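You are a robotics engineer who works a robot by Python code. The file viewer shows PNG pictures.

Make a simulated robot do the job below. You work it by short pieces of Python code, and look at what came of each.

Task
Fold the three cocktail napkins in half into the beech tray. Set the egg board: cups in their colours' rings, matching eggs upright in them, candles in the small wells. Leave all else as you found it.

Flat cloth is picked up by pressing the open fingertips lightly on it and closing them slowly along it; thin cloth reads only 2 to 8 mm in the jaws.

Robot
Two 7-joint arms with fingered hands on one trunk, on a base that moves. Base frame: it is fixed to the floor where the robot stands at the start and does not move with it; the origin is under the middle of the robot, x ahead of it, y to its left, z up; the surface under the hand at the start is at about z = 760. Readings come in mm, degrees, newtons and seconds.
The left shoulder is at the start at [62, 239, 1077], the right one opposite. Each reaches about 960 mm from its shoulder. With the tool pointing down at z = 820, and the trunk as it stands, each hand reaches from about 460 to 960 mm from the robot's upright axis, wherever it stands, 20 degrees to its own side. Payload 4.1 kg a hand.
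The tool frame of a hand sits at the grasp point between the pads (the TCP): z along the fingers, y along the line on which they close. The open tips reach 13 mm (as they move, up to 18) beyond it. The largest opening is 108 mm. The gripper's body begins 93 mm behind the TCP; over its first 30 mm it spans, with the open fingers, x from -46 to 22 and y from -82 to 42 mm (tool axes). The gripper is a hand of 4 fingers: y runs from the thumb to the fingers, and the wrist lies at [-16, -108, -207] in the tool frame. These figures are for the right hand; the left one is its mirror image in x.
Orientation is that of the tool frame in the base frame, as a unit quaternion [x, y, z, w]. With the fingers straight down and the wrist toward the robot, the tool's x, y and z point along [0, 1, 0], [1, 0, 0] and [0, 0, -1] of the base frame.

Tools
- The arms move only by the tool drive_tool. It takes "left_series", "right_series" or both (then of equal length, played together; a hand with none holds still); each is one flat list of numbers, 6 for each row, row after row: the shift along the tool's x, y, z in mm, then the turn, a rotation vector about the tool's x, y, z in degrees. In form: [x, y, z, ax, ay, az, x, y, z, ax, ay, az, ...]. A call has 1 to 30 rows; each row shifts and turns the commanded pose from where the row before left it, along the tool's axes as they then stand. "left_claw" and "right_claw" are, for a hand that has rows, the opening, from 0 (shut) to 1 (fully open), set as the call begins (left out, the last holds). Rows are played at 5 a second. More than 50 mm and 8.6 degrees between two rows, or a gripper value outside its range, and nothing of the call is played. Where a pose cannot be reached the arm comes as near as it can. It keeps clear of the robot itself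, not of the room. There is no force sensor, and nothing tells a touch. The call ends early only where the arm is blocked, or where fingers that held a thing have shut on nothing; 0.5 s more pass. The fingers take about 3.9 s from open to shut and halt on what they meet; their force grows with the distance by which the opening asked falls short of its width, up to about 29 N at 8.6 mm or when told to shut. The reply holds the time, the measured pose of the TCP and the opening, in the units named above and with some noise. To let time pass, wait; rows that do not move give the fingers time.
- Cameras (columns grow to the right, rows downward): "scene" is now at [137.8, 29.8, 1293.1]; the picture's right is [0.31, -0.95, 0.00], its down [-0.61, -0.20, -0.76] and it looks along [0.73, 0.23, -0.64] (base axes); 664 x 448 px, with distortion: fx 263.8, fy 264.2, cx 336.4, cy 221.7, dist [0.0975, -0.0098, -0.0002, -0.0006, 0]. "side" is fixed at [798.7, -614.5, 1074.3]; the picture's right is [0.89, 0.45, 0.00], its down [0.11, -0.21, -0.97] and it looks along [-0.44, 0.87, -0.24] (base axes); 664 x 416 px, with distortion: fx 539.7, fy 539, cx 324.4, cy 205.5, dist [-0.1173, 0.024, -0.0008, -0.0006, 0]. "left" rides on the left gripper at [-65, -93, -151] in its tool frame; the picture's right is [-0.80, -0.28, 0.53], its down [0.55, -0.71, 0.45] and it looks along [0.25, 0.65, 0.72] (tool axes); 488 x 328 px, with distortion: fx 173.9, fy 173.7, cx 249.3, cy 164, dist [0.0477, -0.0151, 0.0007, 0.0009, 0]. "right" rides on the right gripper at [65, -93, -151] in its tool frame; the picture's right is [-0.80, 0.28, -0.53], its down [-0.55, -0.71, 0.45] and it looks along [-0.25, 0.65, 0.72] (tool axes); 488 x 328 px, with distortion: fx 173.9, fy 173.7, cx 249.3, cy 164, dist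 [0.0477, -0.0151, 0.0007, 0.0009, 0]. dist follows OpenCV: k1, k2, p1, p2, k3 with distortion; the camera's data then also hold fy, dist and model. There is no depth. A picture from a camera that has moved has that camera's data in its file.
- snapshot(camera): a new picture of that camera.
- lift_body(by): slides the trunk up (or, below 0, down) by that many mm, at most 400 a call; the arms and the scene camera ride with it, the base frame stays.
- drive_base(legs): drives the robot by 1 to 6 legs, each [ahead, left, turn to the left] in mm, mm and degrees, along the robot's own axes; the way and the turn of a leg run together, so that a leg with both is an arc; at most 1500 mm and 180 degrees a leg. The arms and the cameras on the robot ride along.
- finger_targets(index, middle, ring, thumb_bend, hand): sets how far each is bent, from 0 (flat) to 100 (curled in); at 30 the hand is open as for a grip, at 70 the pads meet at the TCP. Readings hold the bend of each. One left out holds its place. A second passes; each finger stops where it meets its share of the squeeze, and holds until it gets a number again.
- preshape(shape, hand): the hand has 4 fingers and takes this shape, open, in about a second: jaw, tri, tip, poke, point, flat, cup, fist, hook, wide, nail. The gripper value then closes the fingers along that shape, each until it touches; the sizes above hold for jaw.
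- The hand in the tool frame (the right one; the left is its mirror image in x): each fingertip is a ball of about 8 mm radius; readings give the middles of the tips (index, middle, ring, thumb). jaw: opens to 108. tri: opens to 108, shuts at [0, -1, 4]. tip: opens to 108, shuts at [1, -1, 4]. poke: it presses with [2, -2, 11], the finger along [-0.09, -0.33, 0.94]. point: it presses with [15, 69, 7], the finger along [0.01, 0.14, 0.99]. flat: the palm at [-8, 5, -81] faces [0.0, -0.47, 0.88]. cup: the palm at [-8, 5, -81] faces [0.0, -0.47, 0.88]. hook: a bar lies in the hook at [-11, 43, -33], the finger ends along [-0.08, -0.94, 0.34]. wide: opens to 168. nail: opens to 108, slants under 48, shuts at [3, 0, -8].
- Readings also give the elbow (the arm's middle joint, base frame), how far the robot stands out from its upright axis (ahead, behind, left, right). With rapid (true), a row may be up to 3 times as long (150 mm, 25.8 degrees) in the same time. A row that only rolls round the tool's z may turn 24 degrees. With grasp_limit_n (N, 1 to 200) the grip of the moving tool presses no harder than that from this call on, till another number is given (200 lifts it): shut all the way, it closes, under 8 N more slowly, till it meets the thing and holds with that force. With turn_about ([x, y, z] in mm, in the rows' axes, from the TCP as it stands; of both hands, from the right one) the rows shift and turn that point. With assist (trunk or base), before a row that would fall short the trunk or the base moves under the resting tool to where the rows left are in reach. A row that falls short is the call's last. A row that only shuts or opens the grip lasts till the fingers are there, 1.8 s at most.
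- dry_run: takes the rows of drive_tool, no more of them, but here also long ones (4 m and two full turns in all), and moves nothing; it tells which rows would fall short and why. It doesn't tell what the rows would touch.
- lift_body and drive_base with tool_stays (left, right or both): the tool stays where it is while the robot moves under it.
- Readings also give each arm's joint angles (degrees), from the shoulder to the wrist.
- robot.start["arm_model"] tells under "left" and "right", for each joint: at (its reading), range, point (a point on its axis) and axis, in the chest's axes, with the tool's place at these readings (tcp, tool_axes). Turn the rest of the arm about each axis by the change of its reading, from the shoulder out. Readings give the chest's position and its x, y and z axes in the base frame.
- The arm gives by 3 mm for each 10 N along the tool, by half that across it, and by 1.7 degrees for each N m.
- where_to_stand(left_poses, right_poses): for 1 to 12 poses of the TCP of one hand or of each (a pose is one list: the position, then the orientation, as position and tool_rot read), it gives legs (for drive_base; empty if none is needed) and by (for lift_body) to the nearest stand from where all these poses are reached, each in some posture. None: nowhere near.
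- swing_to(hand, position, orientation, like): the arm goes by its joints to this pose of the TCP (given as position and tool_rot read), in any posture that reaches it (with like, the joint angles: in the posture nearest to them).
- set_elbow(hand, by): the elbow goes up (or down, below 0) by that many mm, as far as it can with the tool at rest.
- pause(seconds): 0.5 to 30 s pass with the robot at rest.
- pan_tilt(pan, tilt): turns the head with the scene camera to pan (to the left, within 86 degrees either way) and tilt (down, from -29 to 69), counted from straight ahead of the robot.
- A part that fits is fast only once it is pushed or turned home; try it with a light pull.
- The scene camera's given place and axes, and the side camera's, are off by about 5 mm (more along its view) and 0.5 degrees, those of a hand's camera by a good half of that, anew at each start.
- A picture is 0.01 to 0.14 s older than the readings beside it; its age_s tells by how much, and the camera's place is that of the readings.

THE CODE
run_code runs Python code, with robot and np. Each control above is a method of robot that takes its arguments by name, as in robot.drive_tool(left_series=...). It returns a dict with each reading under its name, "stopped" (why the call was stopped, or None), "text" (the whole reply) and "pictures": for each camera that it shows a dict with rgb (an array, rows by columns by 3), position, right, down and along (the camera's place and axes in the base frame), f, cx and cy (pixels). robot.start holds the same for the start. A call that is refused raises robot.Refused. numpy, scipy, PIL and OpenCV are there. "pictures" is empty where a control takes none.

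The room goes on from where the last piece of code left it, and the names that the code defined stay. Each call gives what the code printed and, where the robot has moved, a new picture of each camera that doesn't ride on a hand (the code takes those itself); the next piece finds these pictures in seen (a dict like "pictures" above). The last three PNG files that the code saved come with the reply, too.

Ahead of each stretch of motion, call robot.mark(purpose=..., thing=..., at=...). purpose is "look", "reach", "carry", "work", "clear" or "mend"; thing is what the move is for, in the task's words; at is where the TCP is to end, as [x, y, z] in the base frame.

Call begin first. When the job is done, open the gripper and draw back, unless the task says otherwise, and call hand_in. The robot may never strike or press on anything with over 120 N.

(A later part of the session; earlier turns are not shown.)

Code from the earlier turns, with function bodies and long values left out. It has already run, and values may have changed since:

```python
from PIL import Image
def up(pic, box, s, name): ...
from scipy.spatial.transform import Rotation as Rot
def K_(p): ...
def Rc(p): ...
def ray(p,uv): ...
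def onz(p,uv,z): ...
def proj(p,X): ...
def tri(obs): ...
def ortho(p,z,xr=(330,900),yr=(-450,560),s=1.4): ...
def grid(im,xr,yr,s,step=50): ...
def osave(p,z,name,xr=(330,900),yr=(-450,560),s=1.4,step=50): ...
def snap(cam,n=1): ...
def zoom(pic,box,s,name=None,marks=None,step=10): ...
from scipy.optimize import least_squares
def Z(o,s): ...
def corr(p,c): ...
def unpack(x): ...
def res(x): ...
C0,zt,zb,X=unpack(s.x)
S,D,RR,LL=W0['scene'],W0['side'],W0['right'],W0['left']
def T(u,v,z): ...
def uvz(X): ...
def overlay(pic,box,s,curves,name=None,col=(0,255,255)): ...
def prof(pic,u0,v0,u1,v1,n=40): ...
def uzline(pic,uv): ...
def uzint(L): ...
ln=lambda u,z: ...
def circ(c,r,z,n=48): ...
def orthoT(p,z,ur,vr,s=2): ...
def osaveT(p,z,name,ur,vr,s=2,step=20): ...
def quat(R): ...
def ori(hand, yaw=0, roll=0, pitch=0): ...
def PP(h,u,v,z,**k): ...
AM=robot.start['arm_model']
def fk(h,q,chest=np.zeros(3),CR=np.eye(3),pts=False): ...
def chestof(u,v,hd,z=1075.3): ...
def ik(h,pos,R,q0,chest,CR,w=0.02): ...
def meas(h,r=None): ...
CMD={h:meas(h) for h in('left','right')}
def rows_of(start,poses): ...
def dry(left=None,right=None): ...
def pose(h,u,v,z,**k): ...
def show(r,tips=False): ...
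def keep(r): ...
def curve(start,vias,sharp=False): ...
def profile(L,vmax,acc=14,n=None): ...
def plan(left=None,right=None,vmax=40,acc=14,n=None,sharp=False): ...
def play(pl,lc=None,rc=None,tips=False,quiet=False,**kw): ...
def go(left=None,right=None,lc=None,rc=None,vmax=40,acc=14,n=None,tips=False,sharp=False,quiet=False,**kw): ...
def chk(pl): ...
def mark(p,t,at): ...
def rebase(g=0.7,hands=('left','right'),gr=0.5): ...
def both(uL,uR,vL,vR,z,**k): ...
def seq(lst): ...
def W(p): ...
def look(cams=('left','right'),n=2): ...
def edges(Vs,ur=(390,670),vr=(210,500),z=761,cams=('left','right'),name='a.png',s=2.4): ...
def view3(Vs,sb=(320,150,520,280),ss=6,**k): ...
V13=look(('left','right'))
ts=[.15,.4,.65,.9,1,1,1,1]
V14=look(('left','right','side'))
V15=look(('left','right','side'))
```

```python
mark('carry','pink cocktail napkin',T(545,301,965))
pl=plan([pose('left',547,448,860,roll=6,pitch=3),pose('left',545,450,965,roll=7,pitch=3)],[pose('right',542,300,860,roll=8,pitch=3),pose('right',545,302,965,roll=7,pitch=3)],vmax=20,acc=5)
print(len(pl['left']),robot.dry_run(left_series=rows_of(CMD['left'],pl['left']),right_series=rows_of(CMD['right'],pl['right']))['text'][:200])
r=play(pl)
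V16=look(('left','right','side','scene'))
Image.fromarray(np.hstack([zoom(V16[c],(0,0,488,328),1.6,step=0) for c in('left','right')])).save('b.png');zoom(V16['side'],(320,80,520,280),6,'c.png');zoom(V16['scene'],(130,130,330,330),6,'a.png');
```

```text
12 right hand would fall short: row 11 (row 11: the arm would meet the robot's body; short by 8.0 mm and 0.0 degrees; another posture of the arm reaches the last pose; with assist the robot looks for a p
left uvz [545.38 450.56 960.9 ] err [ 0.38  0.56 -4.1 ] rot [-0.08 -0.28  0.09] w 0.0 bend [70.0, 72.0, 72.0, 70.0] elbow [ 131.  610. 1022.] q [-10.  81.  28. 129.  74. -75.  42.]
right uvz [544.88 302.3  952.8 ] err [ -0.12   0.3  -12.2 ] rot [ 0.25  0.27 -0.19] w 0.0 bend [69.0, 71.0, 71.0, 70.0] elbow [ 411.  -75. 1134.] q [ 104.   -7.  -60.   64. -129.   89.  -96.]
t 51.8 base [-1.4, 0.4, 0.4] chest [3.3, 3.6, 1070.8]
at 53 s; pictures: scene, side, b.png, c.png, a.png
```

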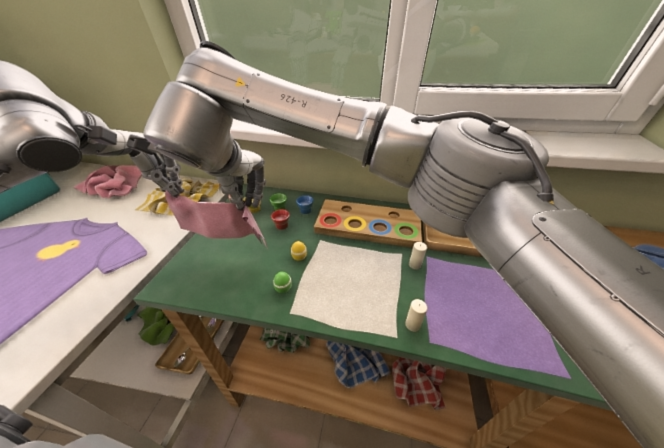

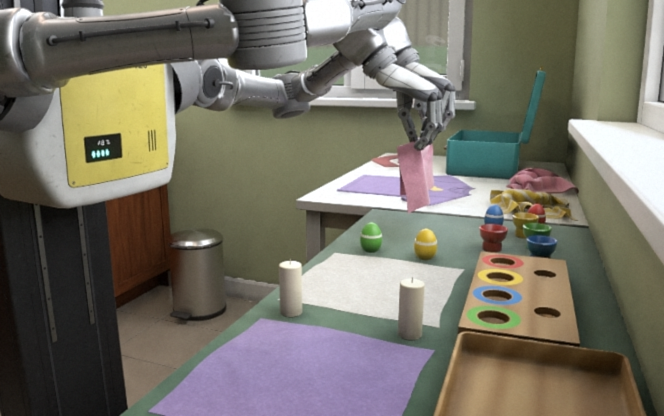

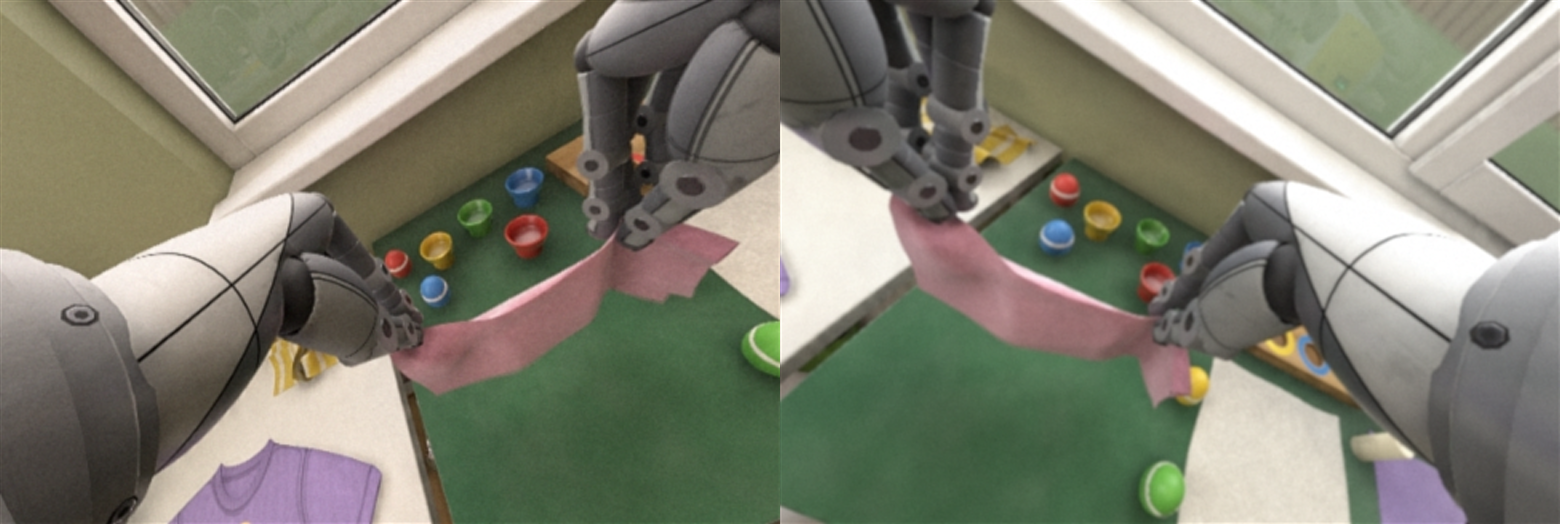

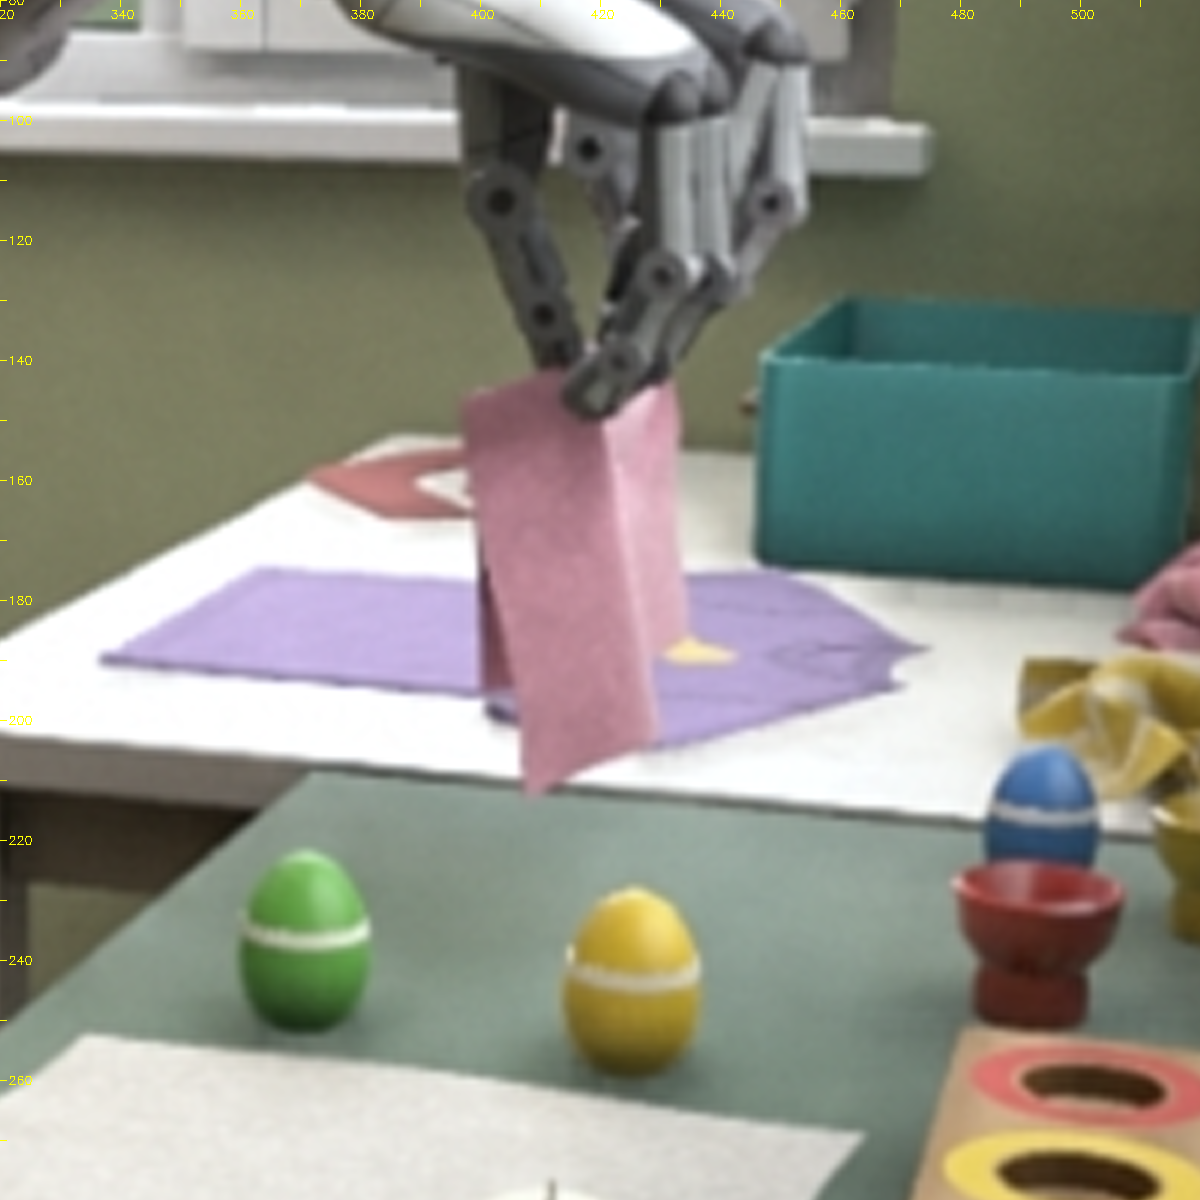

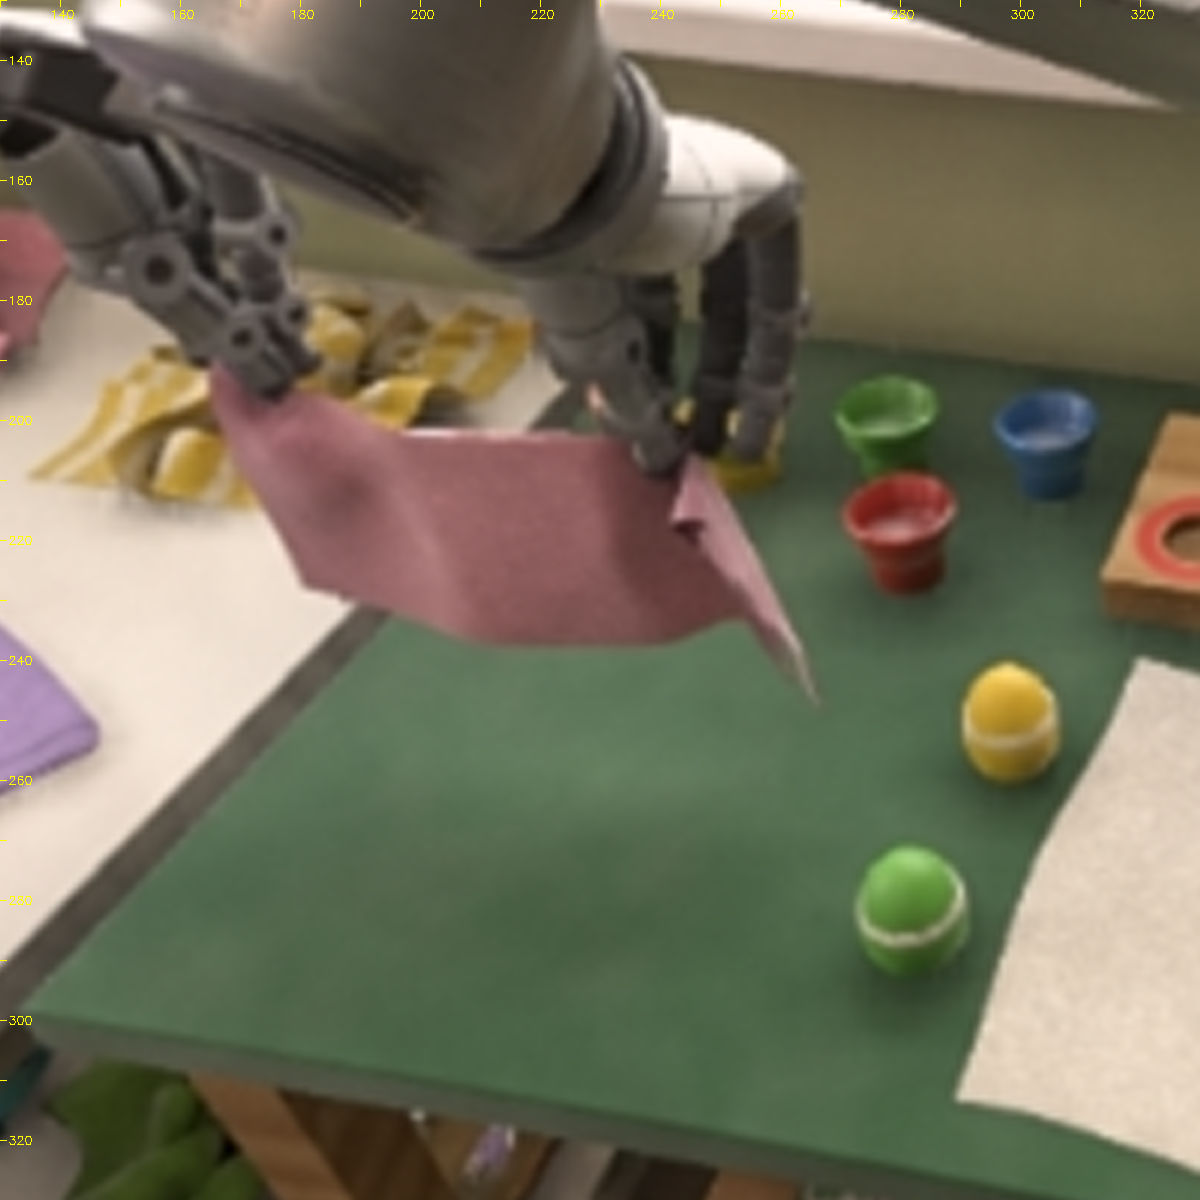

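```python
CMD['left']=meas('left');CMD['right']=meas('right')
mark('look','beech tray',meas('right')[0])
r=keep(robot.pan_tilt(pan=-18,tilt=52)); show(r); print(r['stands out'])
sc=snap('scene',3); zoom(sc,(0,0,664,448),2.2,'a.png',step=20)
print(uvz(sc['position']))
qL=np.array(r['left_joint angles']);qR=np.array(r['right_joint angles'])
for base in [(50,-100,6),(60,-130,6),(70,-80,6),(60,-160,6),(60,-100,-2)]:
    ch,CR=chestof(*base,1071);print(base)
    for nm,u,v,z in(('hang',700,-250,900),('laid',825,-250,776),('white',534,62,773),('whiteUp',534,62,950),('purple',534,-228,773)):
        o=[]
        for h,dv,q0 in(('left',80,qL),('right',-80,qR)):
            q,e=ik(h,*pose(h,u,v+dv,z,roll=6),q0,ch,CR); o.append((q.round(0).astype(int).tolist(),round(e,1),uvz(fk(h,q,ch,CR,True)[2][3]).round(0).astype(int).tolist()))
        print('  ',nm,o)
```

```text
left uvz [544.79 449.72 960.8 ] err [-0.59 -0.84 -0.1 ] rot [0. 0. 0.] w 0.0 bend [70.0, 72.0, 72.0, 70.0] elbow [ 131.  610. 1022.] q [-10.  81.  28. 129.  74. -75.  42.]
right uvz [545.12 302.68 953.6 ] err [0.24 0.38 0.8 ] rot [-0.19 -0.48 -0.03] w 0.0 bend [70.0, 71.0, 71.0, 70.0] elbow [ 410.  -74. 1136.] q [ 104.   -7.  -60.   64. -129.   89.  -96.]
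t 54.1 base [-1.4, 0.4, 0.4] chest [3.2, 3.7, 1070.9]
[560.0, 290.0, 700.0, 320.0]
[ 124.62  -32.81 1271.5 ]
(50, -100, 6)
   hang [([67, 18, -52, 104, 34, -102, 79], np.float64(0.1), [500, 160, 953]), ([69, 69, -56, 102, -112, 68, -127], np.float64(0.0), [387, -629, 1094])]
   laid [([65, 12, -57, 70, 30, -74, 67], np.float64(0.0), [492, 119, 931]), ([64, 51, -59, 70, -117, 54, -143], np.float64(0.0), [446, -557, 1013])]
   white [([10, 11, -8, 141, 10, -111, 22], np.float64(0.1), [222, 206, 707]), ([78, 25, -76, 113, -137, 92, -76], np.float64(0.0), [519, -372, 1028])]
   whiteUp [([41, 54, -12, 141, 70, -112, 67], np.float64(34.8), [359, 418, 940]), ([90, 28, -59, 113, -120, 103, -83], np.float64(0.0), [523, -372, 1122])]
   purple [([44, 17, -65, 127, 12, -112, 86], np.float64(0.1), [410, 187, 814]), ([68, 74, -78, 133, -136, 65, -91], np.float64(0.0), [359, -651, 1095])]
(60, -130, 6)
   hang [([64, 21, -50, 109, 34, -103, 78], np.float64(0.0), [503, 155, 942]), ([71, 66, -57, 104, -114, 70, -122], np.float64(0.0), [412, -647, 1094])]
   laid [([56, 8, -42, 74, 18, -81, 56], np.float64(0.0), [474, 83, 879]), ([65, 50, -61, 73, -119, 55, -137], np.float64(0.0), [463, -579, 1018])]
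   white [([9, 8, 0, 141, 11, -112, 14], np.float64(5.3), [227, 159, 703]), ([80, 20, -77, 110, -137, 94, -74], np.float64(0.0), [531, -369, 1027])]
   whiteUp [([35, 56, -4, 141, 72, -112, 63], np.float64(36.4), [342, 402, 930]), ([92, 23, -60, 110, -120, 104, -81], np.float64(0.0), [534, -369, 1124])]
   purple [([43, 22, -66, 132, 13, -112, 88], np.float64(0.1), [416, 190, 818]), ([68, 69, -76, 135, -137, 71, -88], np.float64(0.0), [395, -662, 1080])]
(70, -80, 6)
   hang [([63, 11, -47, 104, 27, -108, 74], np.float64(0.1), [505, 139, 917]), ([68, 73, -58, 105, -111, 65, -127], np.float64(0.0), [384, -627, 1105])]
   laid [([63, 9, -54, 72, 26, -78, 68], np.float64(0.0), [503, 125, 915]), ([62, 55, -59, 75, -116, 53, -142], np.float64(0.0), [449, -560, 1018])]
   white [([13, -20, 6, 141, -14, -112, -12], np.float64(4.9), [248, 27, 727]), ([78, 27, -77, 118, -137, 94, -73], np.float64(0.0), [537, -367, 1027])]
   whiteUp [([45, 56, -15, 141, 75, -112, 72], np.float64(49.2), [392, 436, 960]), ([89, 30, -58, 118, -118, 105, -80], np.float64(0.0), [541, -366, 1123])]
   purple [([51, 18, -73, 129, 18, -112, 98], np.float64(0.1), [462, 203, 851]), ([67, 79, -79, 136, -137, 63, -91], np.float64(0.0), [356, -645, 1107])]
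(60, -160, 6)
   hang [([62, 25, -49, 112, 36, -103, 77], np.float64(0.1), [498, 153, 942]), ([72, 62, -58, 104, -116, 73, -119], np.float64(0.0), [430, -658, 1092])]
   laid [([58, 16, -49, 79, 26, -79, 62], np.float64(0.0), [484, 102, 897]), ([67, 47, -63, 73, -121, 56, -134], np.float64(0.0), [474, -592, 1019])]
   white [([9, 11, 5, 141, 16, -112, 13], np.float64(2.0), [224, 151, 706]), ([81, 15, -77, 105, -137, 93, -74], np.float64(0.0), [530, -369, 1027])]
   whiteUp [([30, 56, 3, 141, 72, -112, 58], np.float64(30.2), [320, 379, 916]), ([93, 19, -60, 106, -121, 103, -81], np.float64(0.0), [534, -369, 1126])]
   purple [([38, 23, -62, 135, 11, -112, 82], np.float64(0.1), [393, 178, 802]), ([69, 63, -76, 134, -138, 76, -85], np.float64(0.0), [421, -667, 1067])]
(60, -100, -2)
   hang [([59, 24, -45, 112, 30, -110, 78], np.float64(0.1), [527, 147, 918]), ([72, 57, -56, 97, -115, 70, -130], np.float64(0.0), [382, -623, 1074])]
   laid [([54, 17, -43, 81, 20, -84, 63], np.float64(0.0), [505, 113, 877]), ([68, 40, -59, 64, -118, 55, -147], np.float64(0.0), [435, -544, 1002])]
   white [([19, -20, 22, 141, -17, -112, -20], np.float64(19.2), [279, -17, 734]), ([81, 16, -77, 108, -137, 90, -79], np.float64(0.0), [496, -378, 1029])]
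   whiteUp [([30, 65, 3, 141, 82, -110, 68], np.float64(56.5), [373, 433, 961]), ([93, 20, -60, 108, -120, 100, -86], np.float64(0.0), [500, -379, 1124])]
   purple [([50, 30, -73, 136, 20, -112, 105], np.float64(0.1), [491, 207, 872]), ([69, 64, -76, 129, -135, 67, -96], np.float64(0.0), [344, -655, 1072])]
at 54 s; pictures: scene, side, a.png
```

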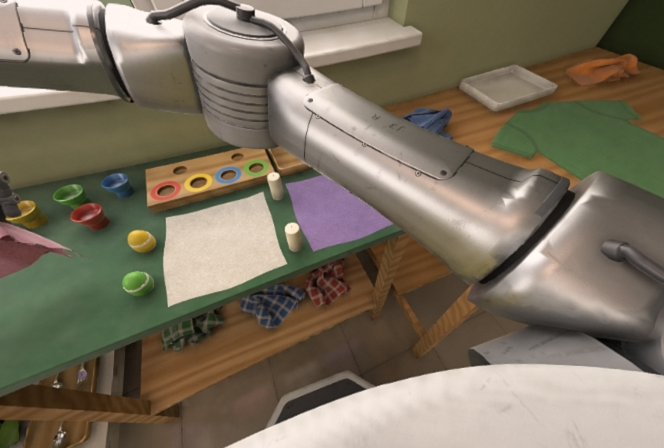

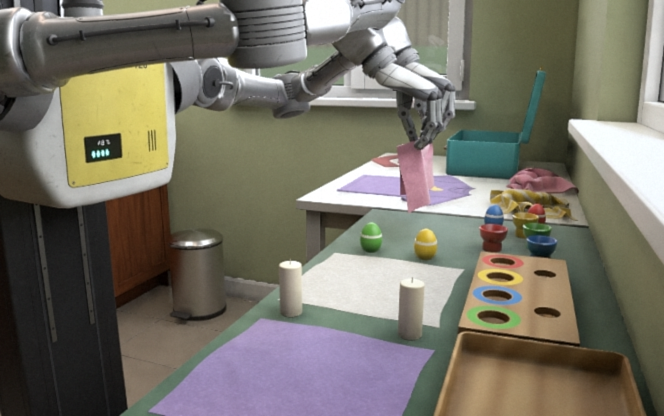

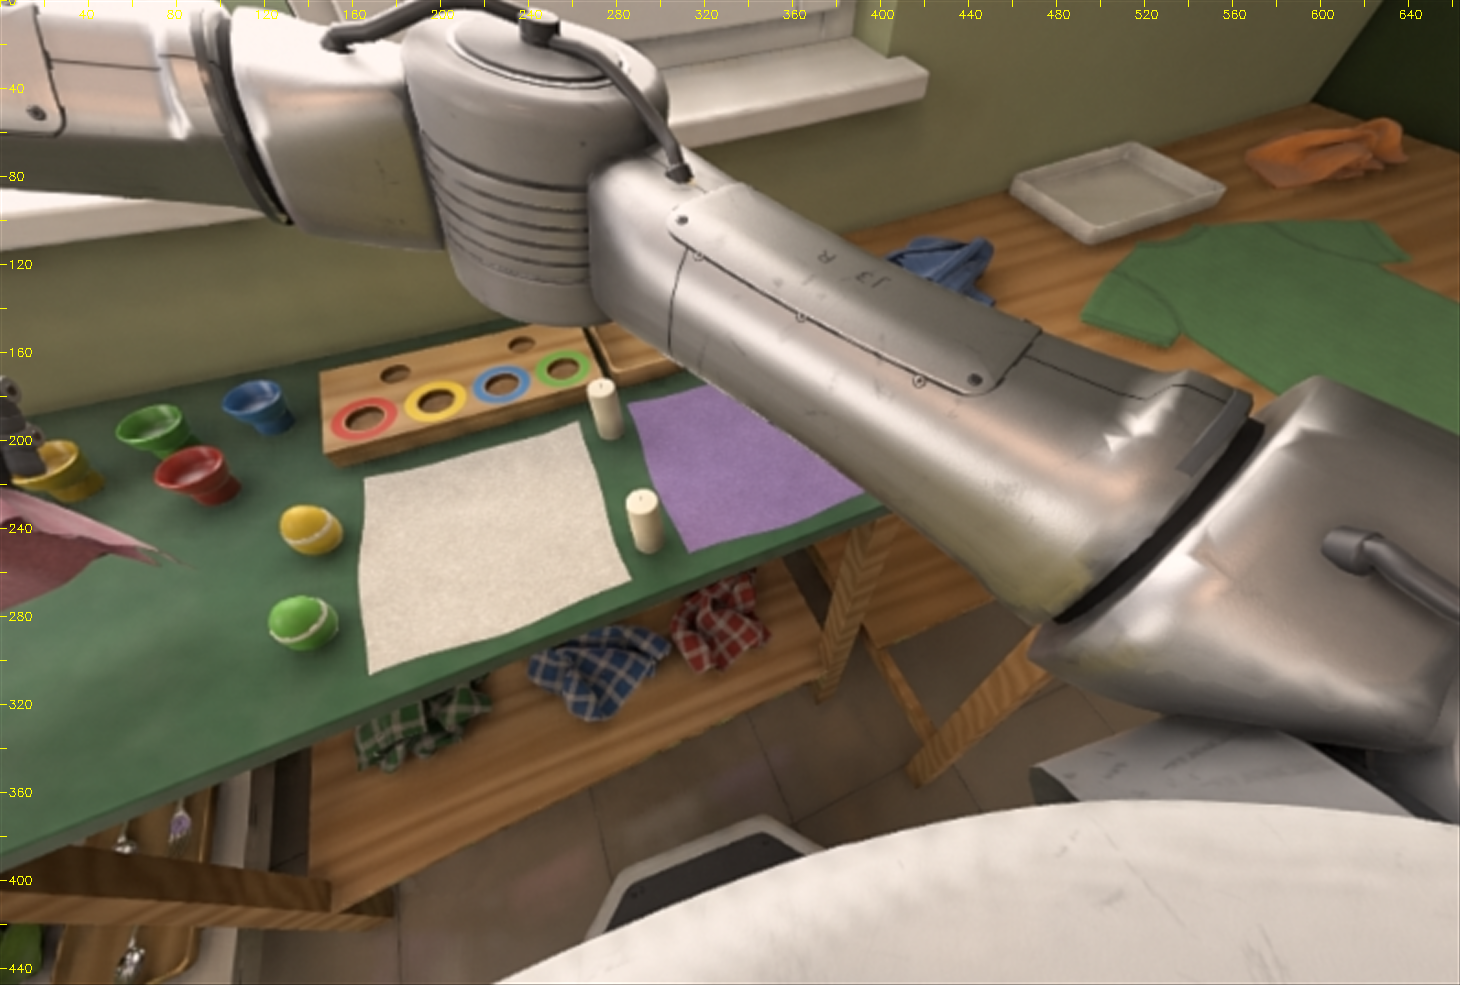

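```python
scw=W(sc)
for nm,p,z in(('wood leg',(917,785),0),('wood leg2',(906,772),0),('green leg R',(822,702),0),('green leg L',(393,915),0),('base c',(765,815),200),('base c2',(620,870),200),('base c',(765,815),300),('base c2',(620,870),300)):
    print(nm,uvz(onz(scw,(p[0]/2.2,p[1]/2.2),z)))
def best(h,pos,R,ch,CR,branch):
    rg=np.array(AM[h]['range']);mid=rg.mean(1);half=(rg[:,1]-rg[:,0])/2
    q0=np.array([70,40,-65,100,50,-85,90.]) if branch==0 else np.array([70,40,-65,100,-125,85,-90.])
    def f(q):
        p,Rt=fk(h,q,ch,CR); return np.r_[p-pos,np.degrees(Rot.from_matrix(Rt@R.T).as_rotvec())*3,((q-mid)/half)**4]
    s=least_squares(f,q0,bounds=(rg[:,0]+1,rg[:,1]-1),max_nfev=80)
    q=s.x; return q,np.linalg.norm(s.fun[:6]),np.min(np.minimum(q-rg[:,0],rg[:,1]-q))
for base in [(20,-110,6,1071),(20,-110,6,1171),(40,-110,6,1200),(0,-110,6,1171)]:
    ch,CR=chestof(*base);print(base)
    for nm,u,v,z in(('hang',700,-250,900),('laid',825,-250,776),('white',534,62,773),('whiteUp',534,62,950),('purple',534,-228,773)):
        o=[]
        for h,dv,br in(('left',80,0),('right',-80,1)):
            q,e,m=best(h,*pose(h,u,v+dv,z,roll=6),ch,CR,br); o.append((q.round(0).astype(int).tolist(),float(round(e,1)),int(m),uvz(fk(h,q,ch,CR,True)[2][3]).round(0).astype(int).tolist()))
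        print('  ',nm,o)
```

```text
wood leg [ 209.23 -448.14    0.  ]
wood leg2 [ 236.04 -441.67    0.  ]
green leg R [ 416.09 -355.27    0.  ]
green leg L [418.46 473.6    0.  ]
base c [ 255.61 -136.83  200.  ]
base c2 [282.67  91.78 200.  ]
base c [ 243.09 -127.08  300.  ]
base c2 [267.62  80.16 300.  ]
(20, -110, 6, 1071)
   hang [([94, 34, -87, 103, 57, -71, 99], 0.0, 41, [486, 192, 1143]), ([84, 68, -78, 95, -106, 57, -125], 0.0, 46, [376, -615, 1152])]
   laid [([77, 17, -76, 65, 46, -61, 75], 0.0, 40, [486, 119, 1002]), ([80, 49, -90, 61, -96, 39, -143], 0.0, 29, [447, -531, 1085])]
   white [([49, 79, -77, 140, 25, -63, 93], 0.0, 3, [270, 474, 1050]), ([103, 21, -102, 105, -123, 67, -60], 0.0, 38, [486, -315, 1177])]
   whiteUp [([37, 50, -10, 143, 58, -114, 63], 6.6, 1, [327, 391, 908]), ([117, 33, -92, 106, -103, 70, -75], 0.0, 37, [445, -359, 1288])]
   purple [([79, 34, -95, 129, 34, -87, 122], 0.0, 15, [480, 221, 1040]), ([62, 71, -70, 128, -134, 67, -98], 0.0, 16, [337, -655, 1066])]
(20, -110, 6, 1171)
   hang [([80, 29, -85, 99, 43, -72, 99], 0.0, 42, [487, 191, 1144]), ([81, 64, -88, 94, -115, 47, -117], 0.0, 49, [392, -604, 1225])]
   laid [([69, 10, -78, 53, 40, -53, 74], 0.0, 33, [465, 91, 1042]), ([73, 43, -92, 52, -97, 31, -144], 0.0, 27, [454, -508, 1126])]
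   white [([29, 67, -67, 130, 14, -62, 86], 0.0, 14, [243, 459, 1040]), ([94, 15, -107, 99, -134, 66, -55], 0.0, 30, [493, -295, 1199])]
   whiteUp [([22, 40, -15, 143, 35, -108, 52], 0.1, 1, [263, 357, 912]), ([110, 27, -97, 107, -115, 68, -65], 0.0, 36, [472, -334, 1330])]
   purple [([59, 29, -91, 118, 18, -87, 111], 0.0, 25, [434, 228, 1006]), ([47, 64, -65, 122, -147, 64, -100], 0.0, 16, [322, -648, 1076])]
(40, -110, 6, 1200)
   hang [([76, 29, -86, 101, 39, -74, 101], 0.0, 41, [502, 195, 1146]), ([79, 64, -89, 98, -120, 46, -112], 0.0, 43, [409, -609, 1242])]
   laid [([65, 11, -77, 56, 35, -53, 77], 0.0, 33, [476, 100, 1048]), ([72, 43, -96, 55, -101, 28, -137], 0.0, 34, [471, -512, 1150])]
   white [([23, 65, -65, 129, 9, -61, 86], 0.0, 15, [241, 456, 1043]), ([92, 12, -109, 99, -137, 67, -51], 0.0, 27, [511, -282, 1207])]
   whiteUp [([17, 25, -9, 143, 24, -114, 37], 3.9, 1, [257, 279, 877]), ([109, 24, -99, 110, -118, 69, -59], 0.0, 34, [495, -317, 1348])]
   purple [([50, 26, -88, 117, 11, -89, 106], 0.0, 26, [422, 229, 986]), ([38, 61, -60, 122, -152, 66, -103], 0.0, 11, [315, -650, 1064])]
(0, -110, 6, 1171)
   hang [([79, 28, -84, 95, 44, -71, 95], 0.0, 44, [467, 185, 1139]), ([76, 62, -80, 90, -114, 50, -123], 0.0, 48, [376, -602, 1197])]
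   laid [([72, 7, -80, 43, 46, -48, 70], 0.0, 29, [446, 64, 1053]), ([71, 40, -88, 45, -93, 32, -153], 0.0, 19, [437, -492, 1109])]
   white [([29, 65, -63, 127, 17, -62, 82], 0.0, 17, [228, 452, 1028]), ([93, 16, -106, 96, -133, 64, -59], 0.0, 30, [474, -303, 1195])]
   whiteUp [([39, 73, -46, 141, 44, -77, 78], 0.0, 2, [248, 469, 1109]), ([108, 27, -96, 104, -115, 68, -69], 0.0, 39, [455, -342, 1320])]
   purple [([59, 29, -89, 115, 19, -85, 108], 0.0, 28, [415, 228, 1008]), ([51, 63, -69, 118, -146, 62, -100], 0.0, 18, [316, -641, 1089])]
at 54 s; pictures: none, as the robot has not moved
```

```python
mark('carry','pink cocktail napkin',T(560,250,1055))
r=keep(robot.lift_body(by=100)); print(r['stopped'])
r=keep(robot.drive_base(legs=[[14,-110,6]])); 
CMD['left']=meas('left');CMD['right']=meas('right'); show(r); print(r['stands out'])
V17=look(('left','right','side','scene'))
Image.fromarray(np.hstack([zoom(V17[c],(0,0,488,328),1.6,step=0) for c in('left','right')])).save('b.png');
overlay(W(V17['scene']),(0,0,664,448),2.2,[circ(X[k],19,zb) for k in('hr','hy','hb','hg')]+[[X[k]] for k in X if k[0] in 'wu'],'a.png');
```

```text
None
left uvz [ 502.58  396.34 1060.4 ] err [0. 0. 0.] rot [0. 0. 0.] w 0.0 bend [70.0, 72.0, 72.0, 70.0] elbow [  74.  510. 1124.] q [-10.  81.  28. 129.  74. -75.  42.]
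right uvz [ 518.14  249.71 1052.5 ] err [0. 0. 0.] rot [0. 0. 0.] w 0.0 bend [70.0, 71.0, 71.0, 70.0] elbow [ 425. -140. 1235.] q [ 104.   -7.  -60.   64. -129.   89.  -96.]
t 58.0 base [16.7, -113.8, 6.0] chest [22.7, -103.4, 1171.1]
[560.0, 290.0, 700.0, 320.0]
at 59 s; pictures: scene, side, b.png, a.png
```

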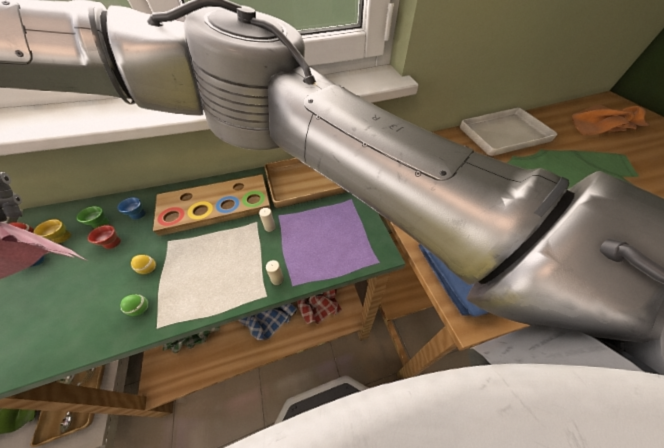

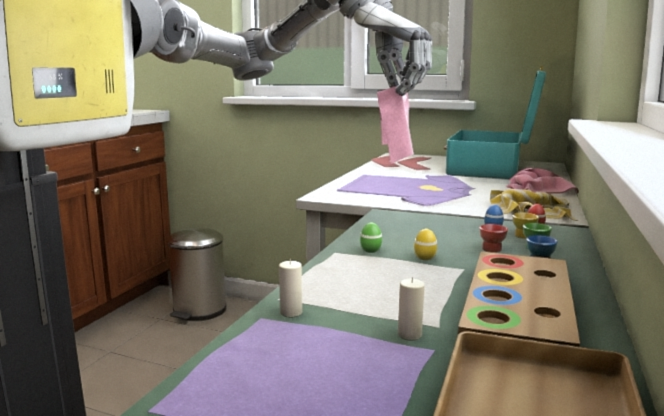

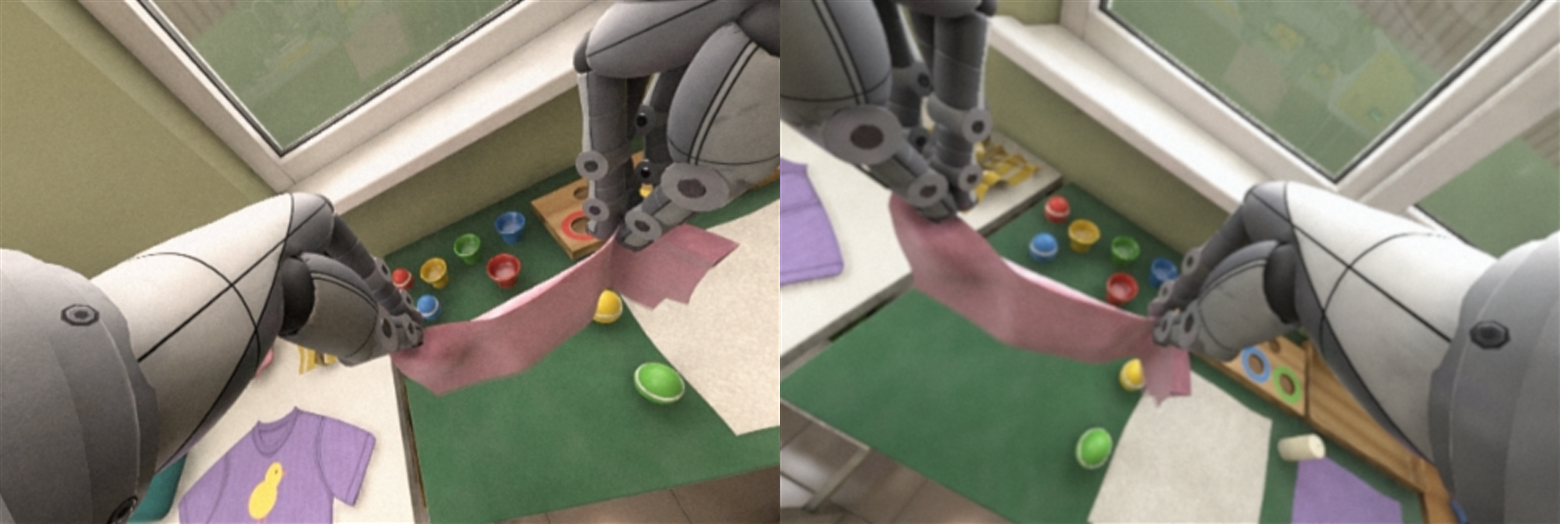

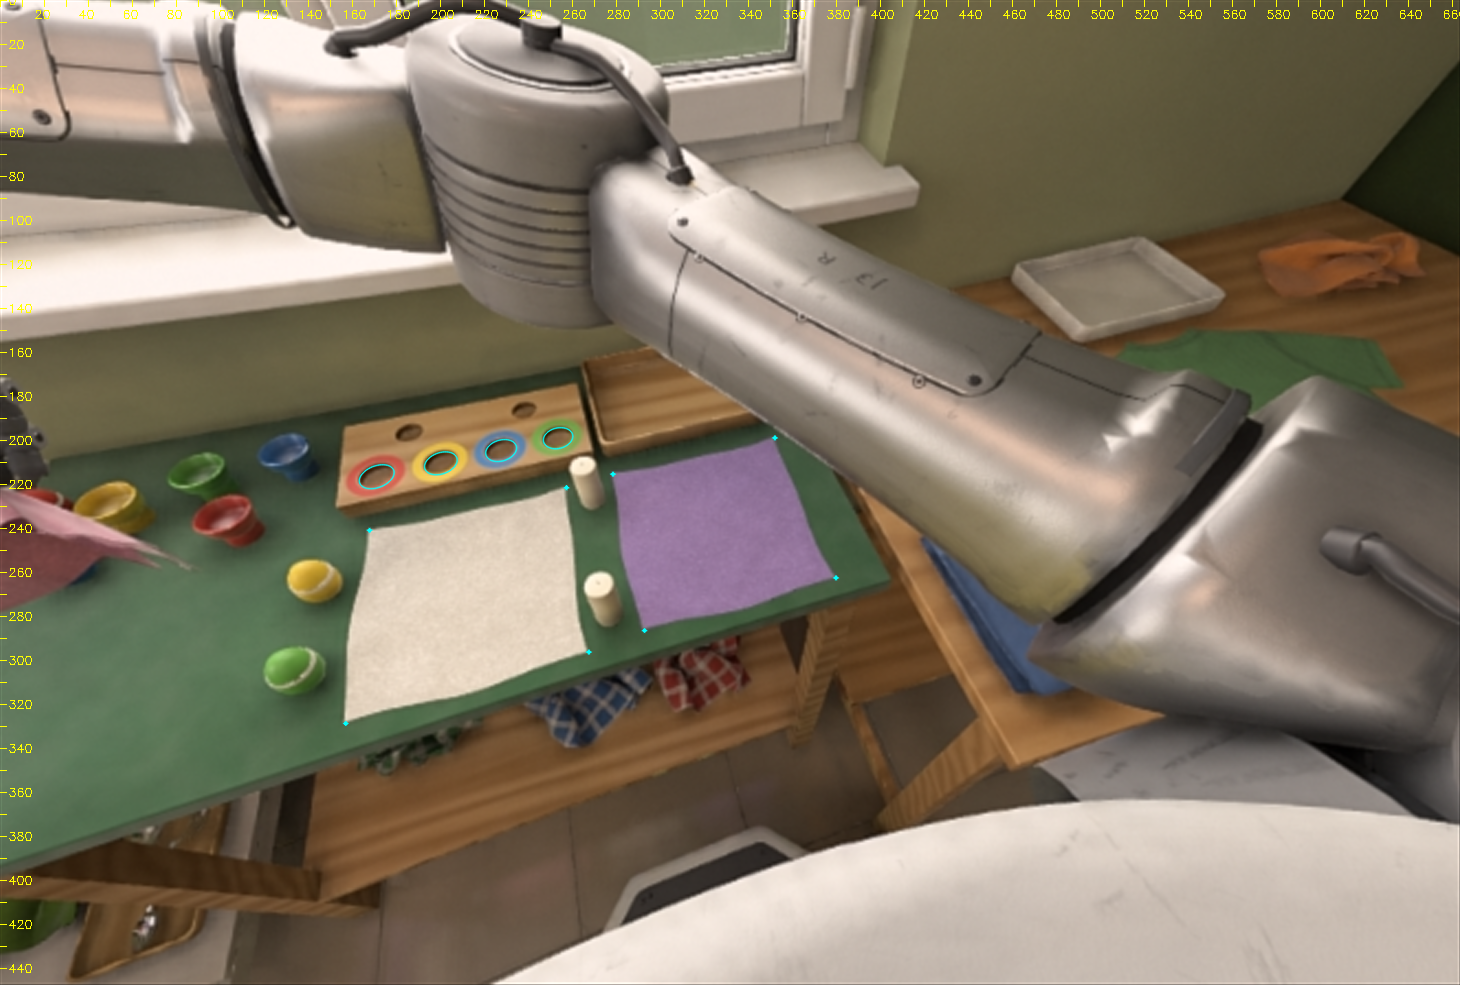

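```python
def ok(pl,show_=True):
    k={h+'_series':rows_of(CMD[h],pl[h][:30]) for h in pl}
    t=robot.dry_run(**k)['text']; good=t.startswith('every row')
    if not good and show_: print(t)
    return good
def pair(u,vl,z,sep=148,pitch=3,rl=6,rr_=6,yl=0,yr=0,du=0): return pose('left',u,vl,z,roll=rl,pitch=pitch,yaw=yl),pose('right',u+du,vl-sep,z,roll=rr_,pitch=pitch,yaw=yr)
def plan2(vias,**k): return plan([v[0] for v in vias],[v[1] for v in vias],**k)
pl=plan2([pair(600,170,1025,yr=8,yl=2),pair(672,-60,980,yr=12),pair(695,-164.5,925,yr=12)],vmax=34,acc=6)
print(len(pl['left']))
if ok(pl):
    mark('carry','pink cocktail napkin',T(695,-312,925))
    r=play(pl)
    V18=look(('left','right','side','scene'))
    Image.fromarray(np.hstack([zoom(V18[c],(0,0,488,328),1.6,step=0) for c in('left','right')])).save('b.png');zoom(V18['side'],(300,100,664,416),3.5,'c.png');zoom(V18['scene'],(200,80,420,260),6,'a.png');
```

```text
24
left uvz [ 694.72 -165.32  925.3 ] err [-0.28 -0.82  0.3 ] rot [ 0.08 -0.02  0.02] w 0.0 bend [70.0, 72.0, 72.0, 70.0] elbow [ 447.  176. 1032.] q [ 63.  22. -60.  99.  28. -89.  80.]
right uvz [ 693.76 -313.23  924.9 ] err [-1.24 -0.73 -0.1 ] rot [ 0.1  -0.08 -0.07] w 0.0 bend [70.0, 71.0, 71.0, 70.0] elbow [ 365. -622. 1179.] q [  70.   65.  -69.   95. -112.   49. -137.]
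t 65.5 base [16.7, -113.7, 6.0] chest [25.2, -109.0, 1171.0]
at 66 s; pictures: scene, side, b.png, c.png, a.png
```

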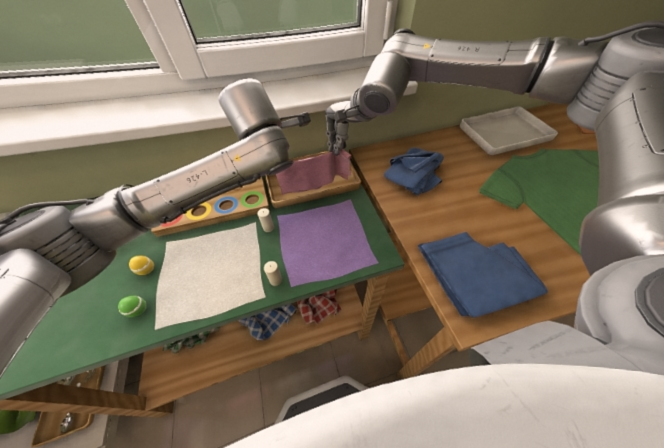

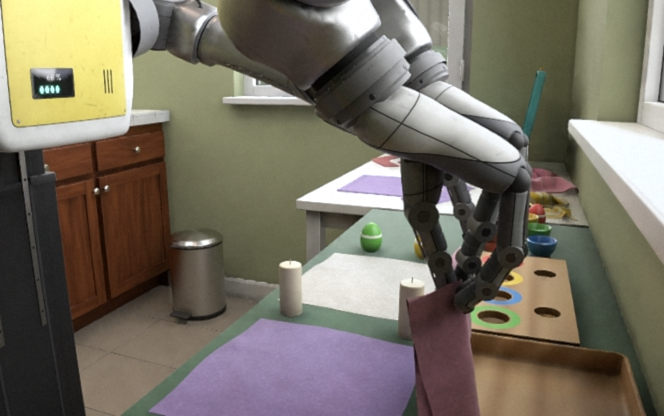

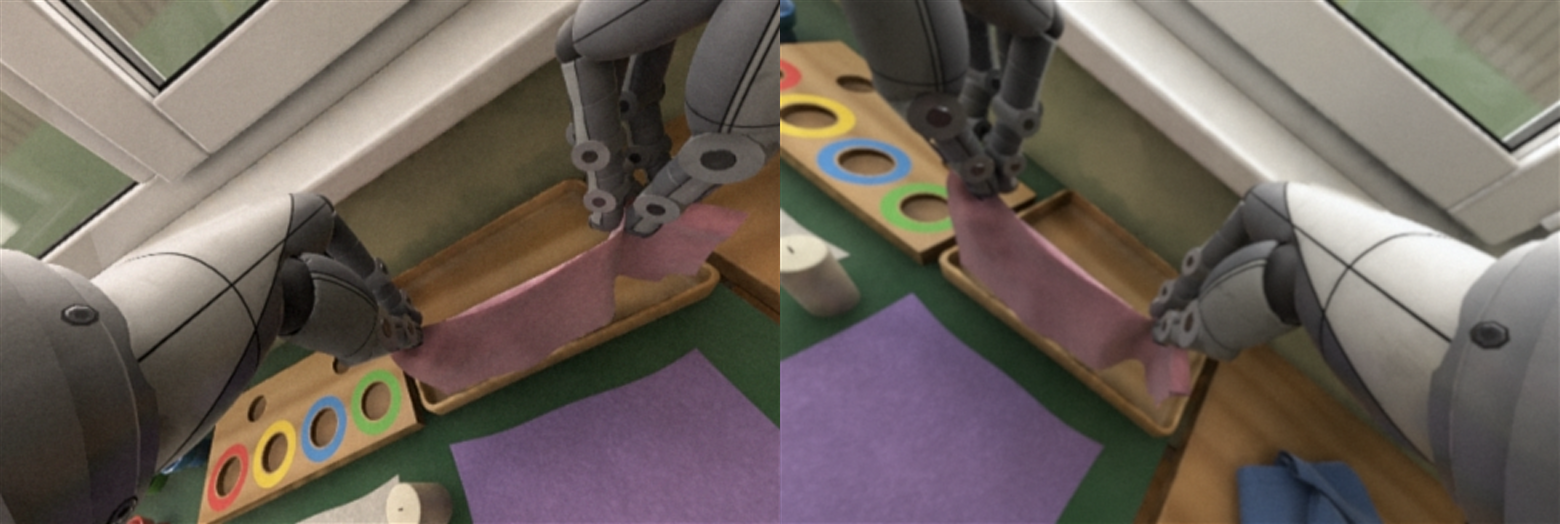

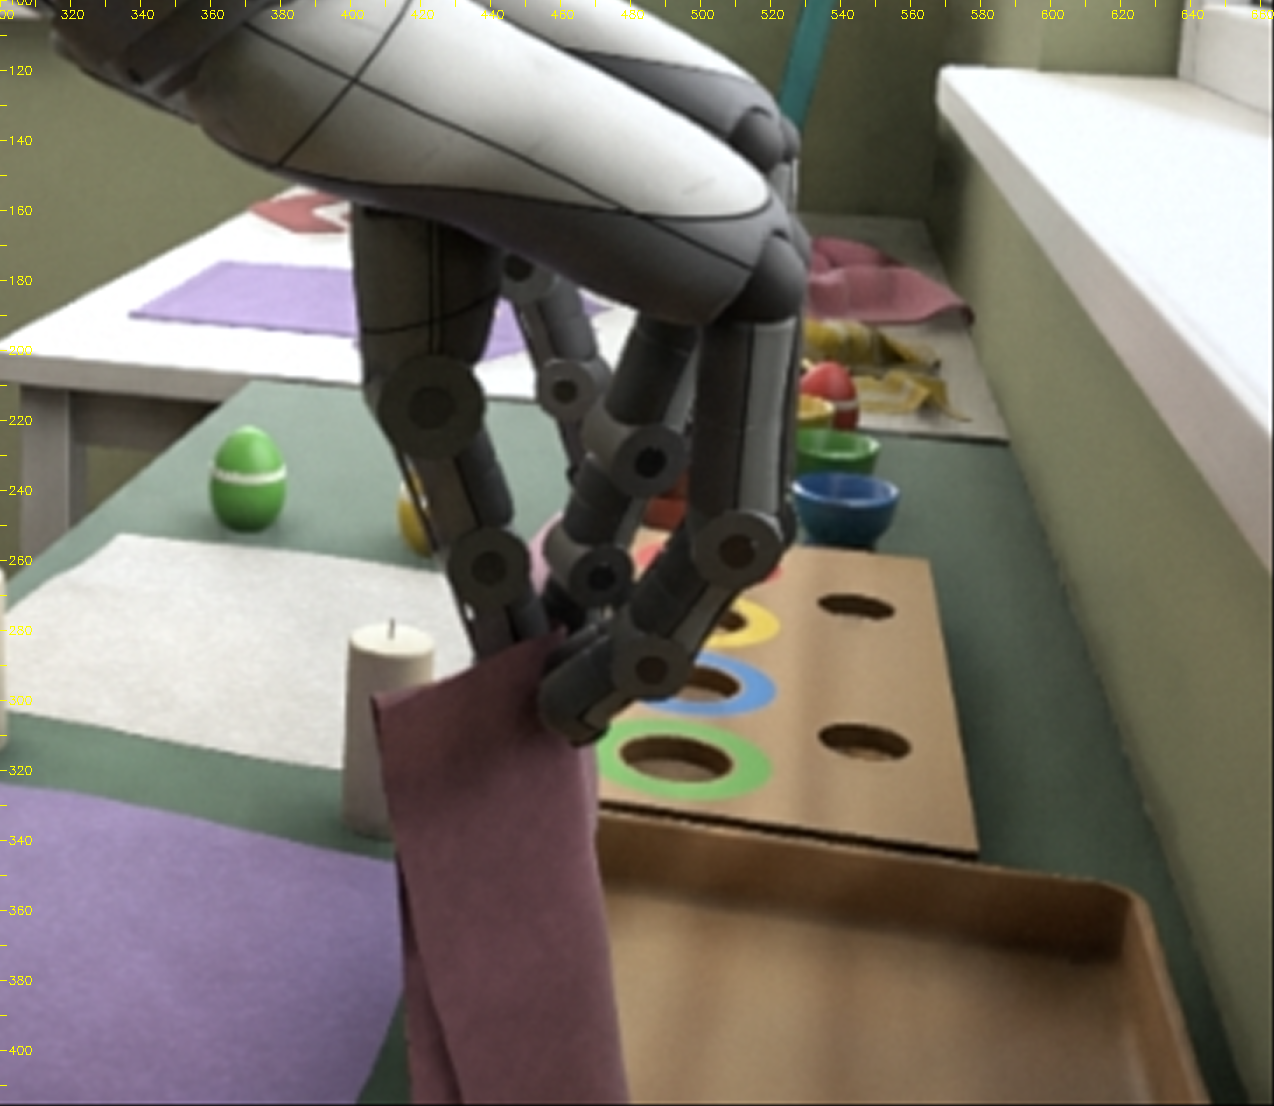

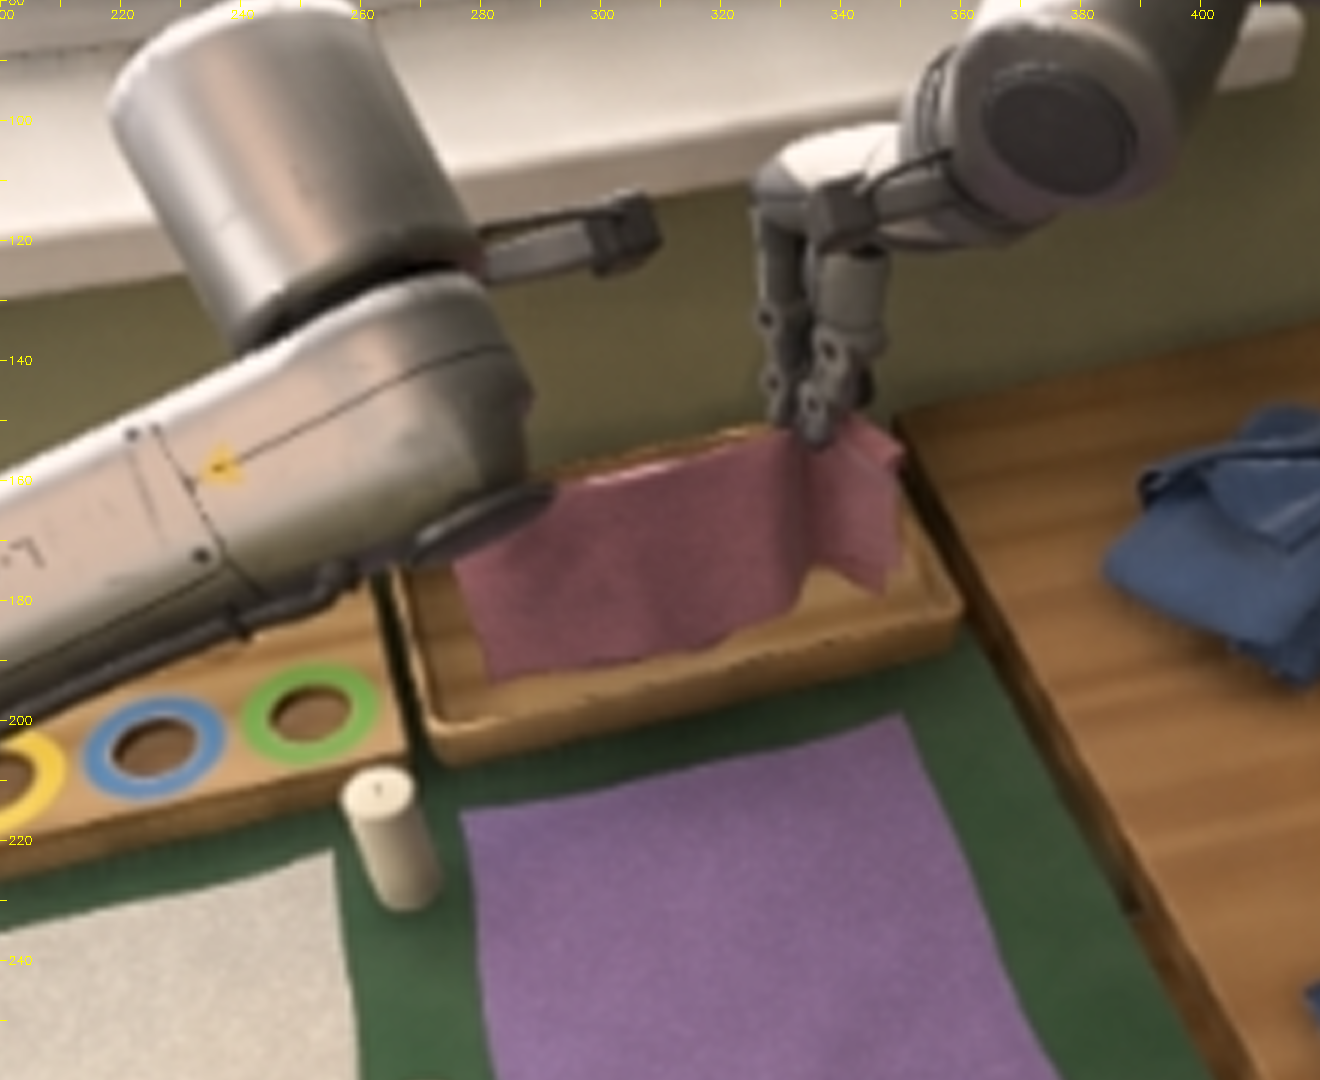

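```python
V18=look(('left','right','side','scene'),4)
S2,D2,L2,R2=[W(V18[c]) for c in('scene','side','left','right')]
zoom(V18['left'],(230,90,488,290),5.5,'a.png');zoom(V18['right'],(80,90,300,290),5.5,'b.png')
def tt(o): x,e=tri(o); return uvz(x).round(1),[t.tolist() for t in e]
print('LL',tt([(S2,(282.2,193.8)),(L2,(273,245.6)),(R2,(112,164))]))
print('UR',tt([(S2,(350.3,156.3)),(L2,(467.5,133.7)),(D2,(407,301))]))
def onv(p,uv,v):
    d=uvz(ray(p,uv));o=uvz(p['position']);return o+d*(v-o[1])/d[1]
pr=uvz(meas('right')[0])
for nm,px in(('knuckle',(808/3.5+300,250/3.5+100)),('pip',(794/3.5+300,525/3.5+100)),('top',(770/3.5+300,190/3.5+100))): print(nm,[ (onv(D2,px,v)-pr).round(0) for v in(-340,-320,-300)])
Image.fromarray(np.vstack([osaveT(p,766,None,(660,880),(-410,-90),2.2,20) for p in (S,D)])).save('c.png')
```

```text
LL (array([ 677.6, -143.6,  819.2]), [[-1.1, -0.1], [3.4, 0.3], [-0.2, -1.4]])
UR (array([ 660.5, -341.5,  916.6]), [[-0.0, -0.6], [1.1, 1.8], [0.5, 0.6]])
knuckle [array([ 42., -27.,  90.]), array([42., -7., 87.]), array([42., 13., 83.])]
pip [array([ 44., -27.,  38.]), array([44., -7., 32.]), array([44., 13., 26.])]
top [array([ 34., -27., 100.]), array([34., -7., 98.]), array([34., 13., 95.])]
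at 66 s; pictures: a.png, b.png, c.png
```

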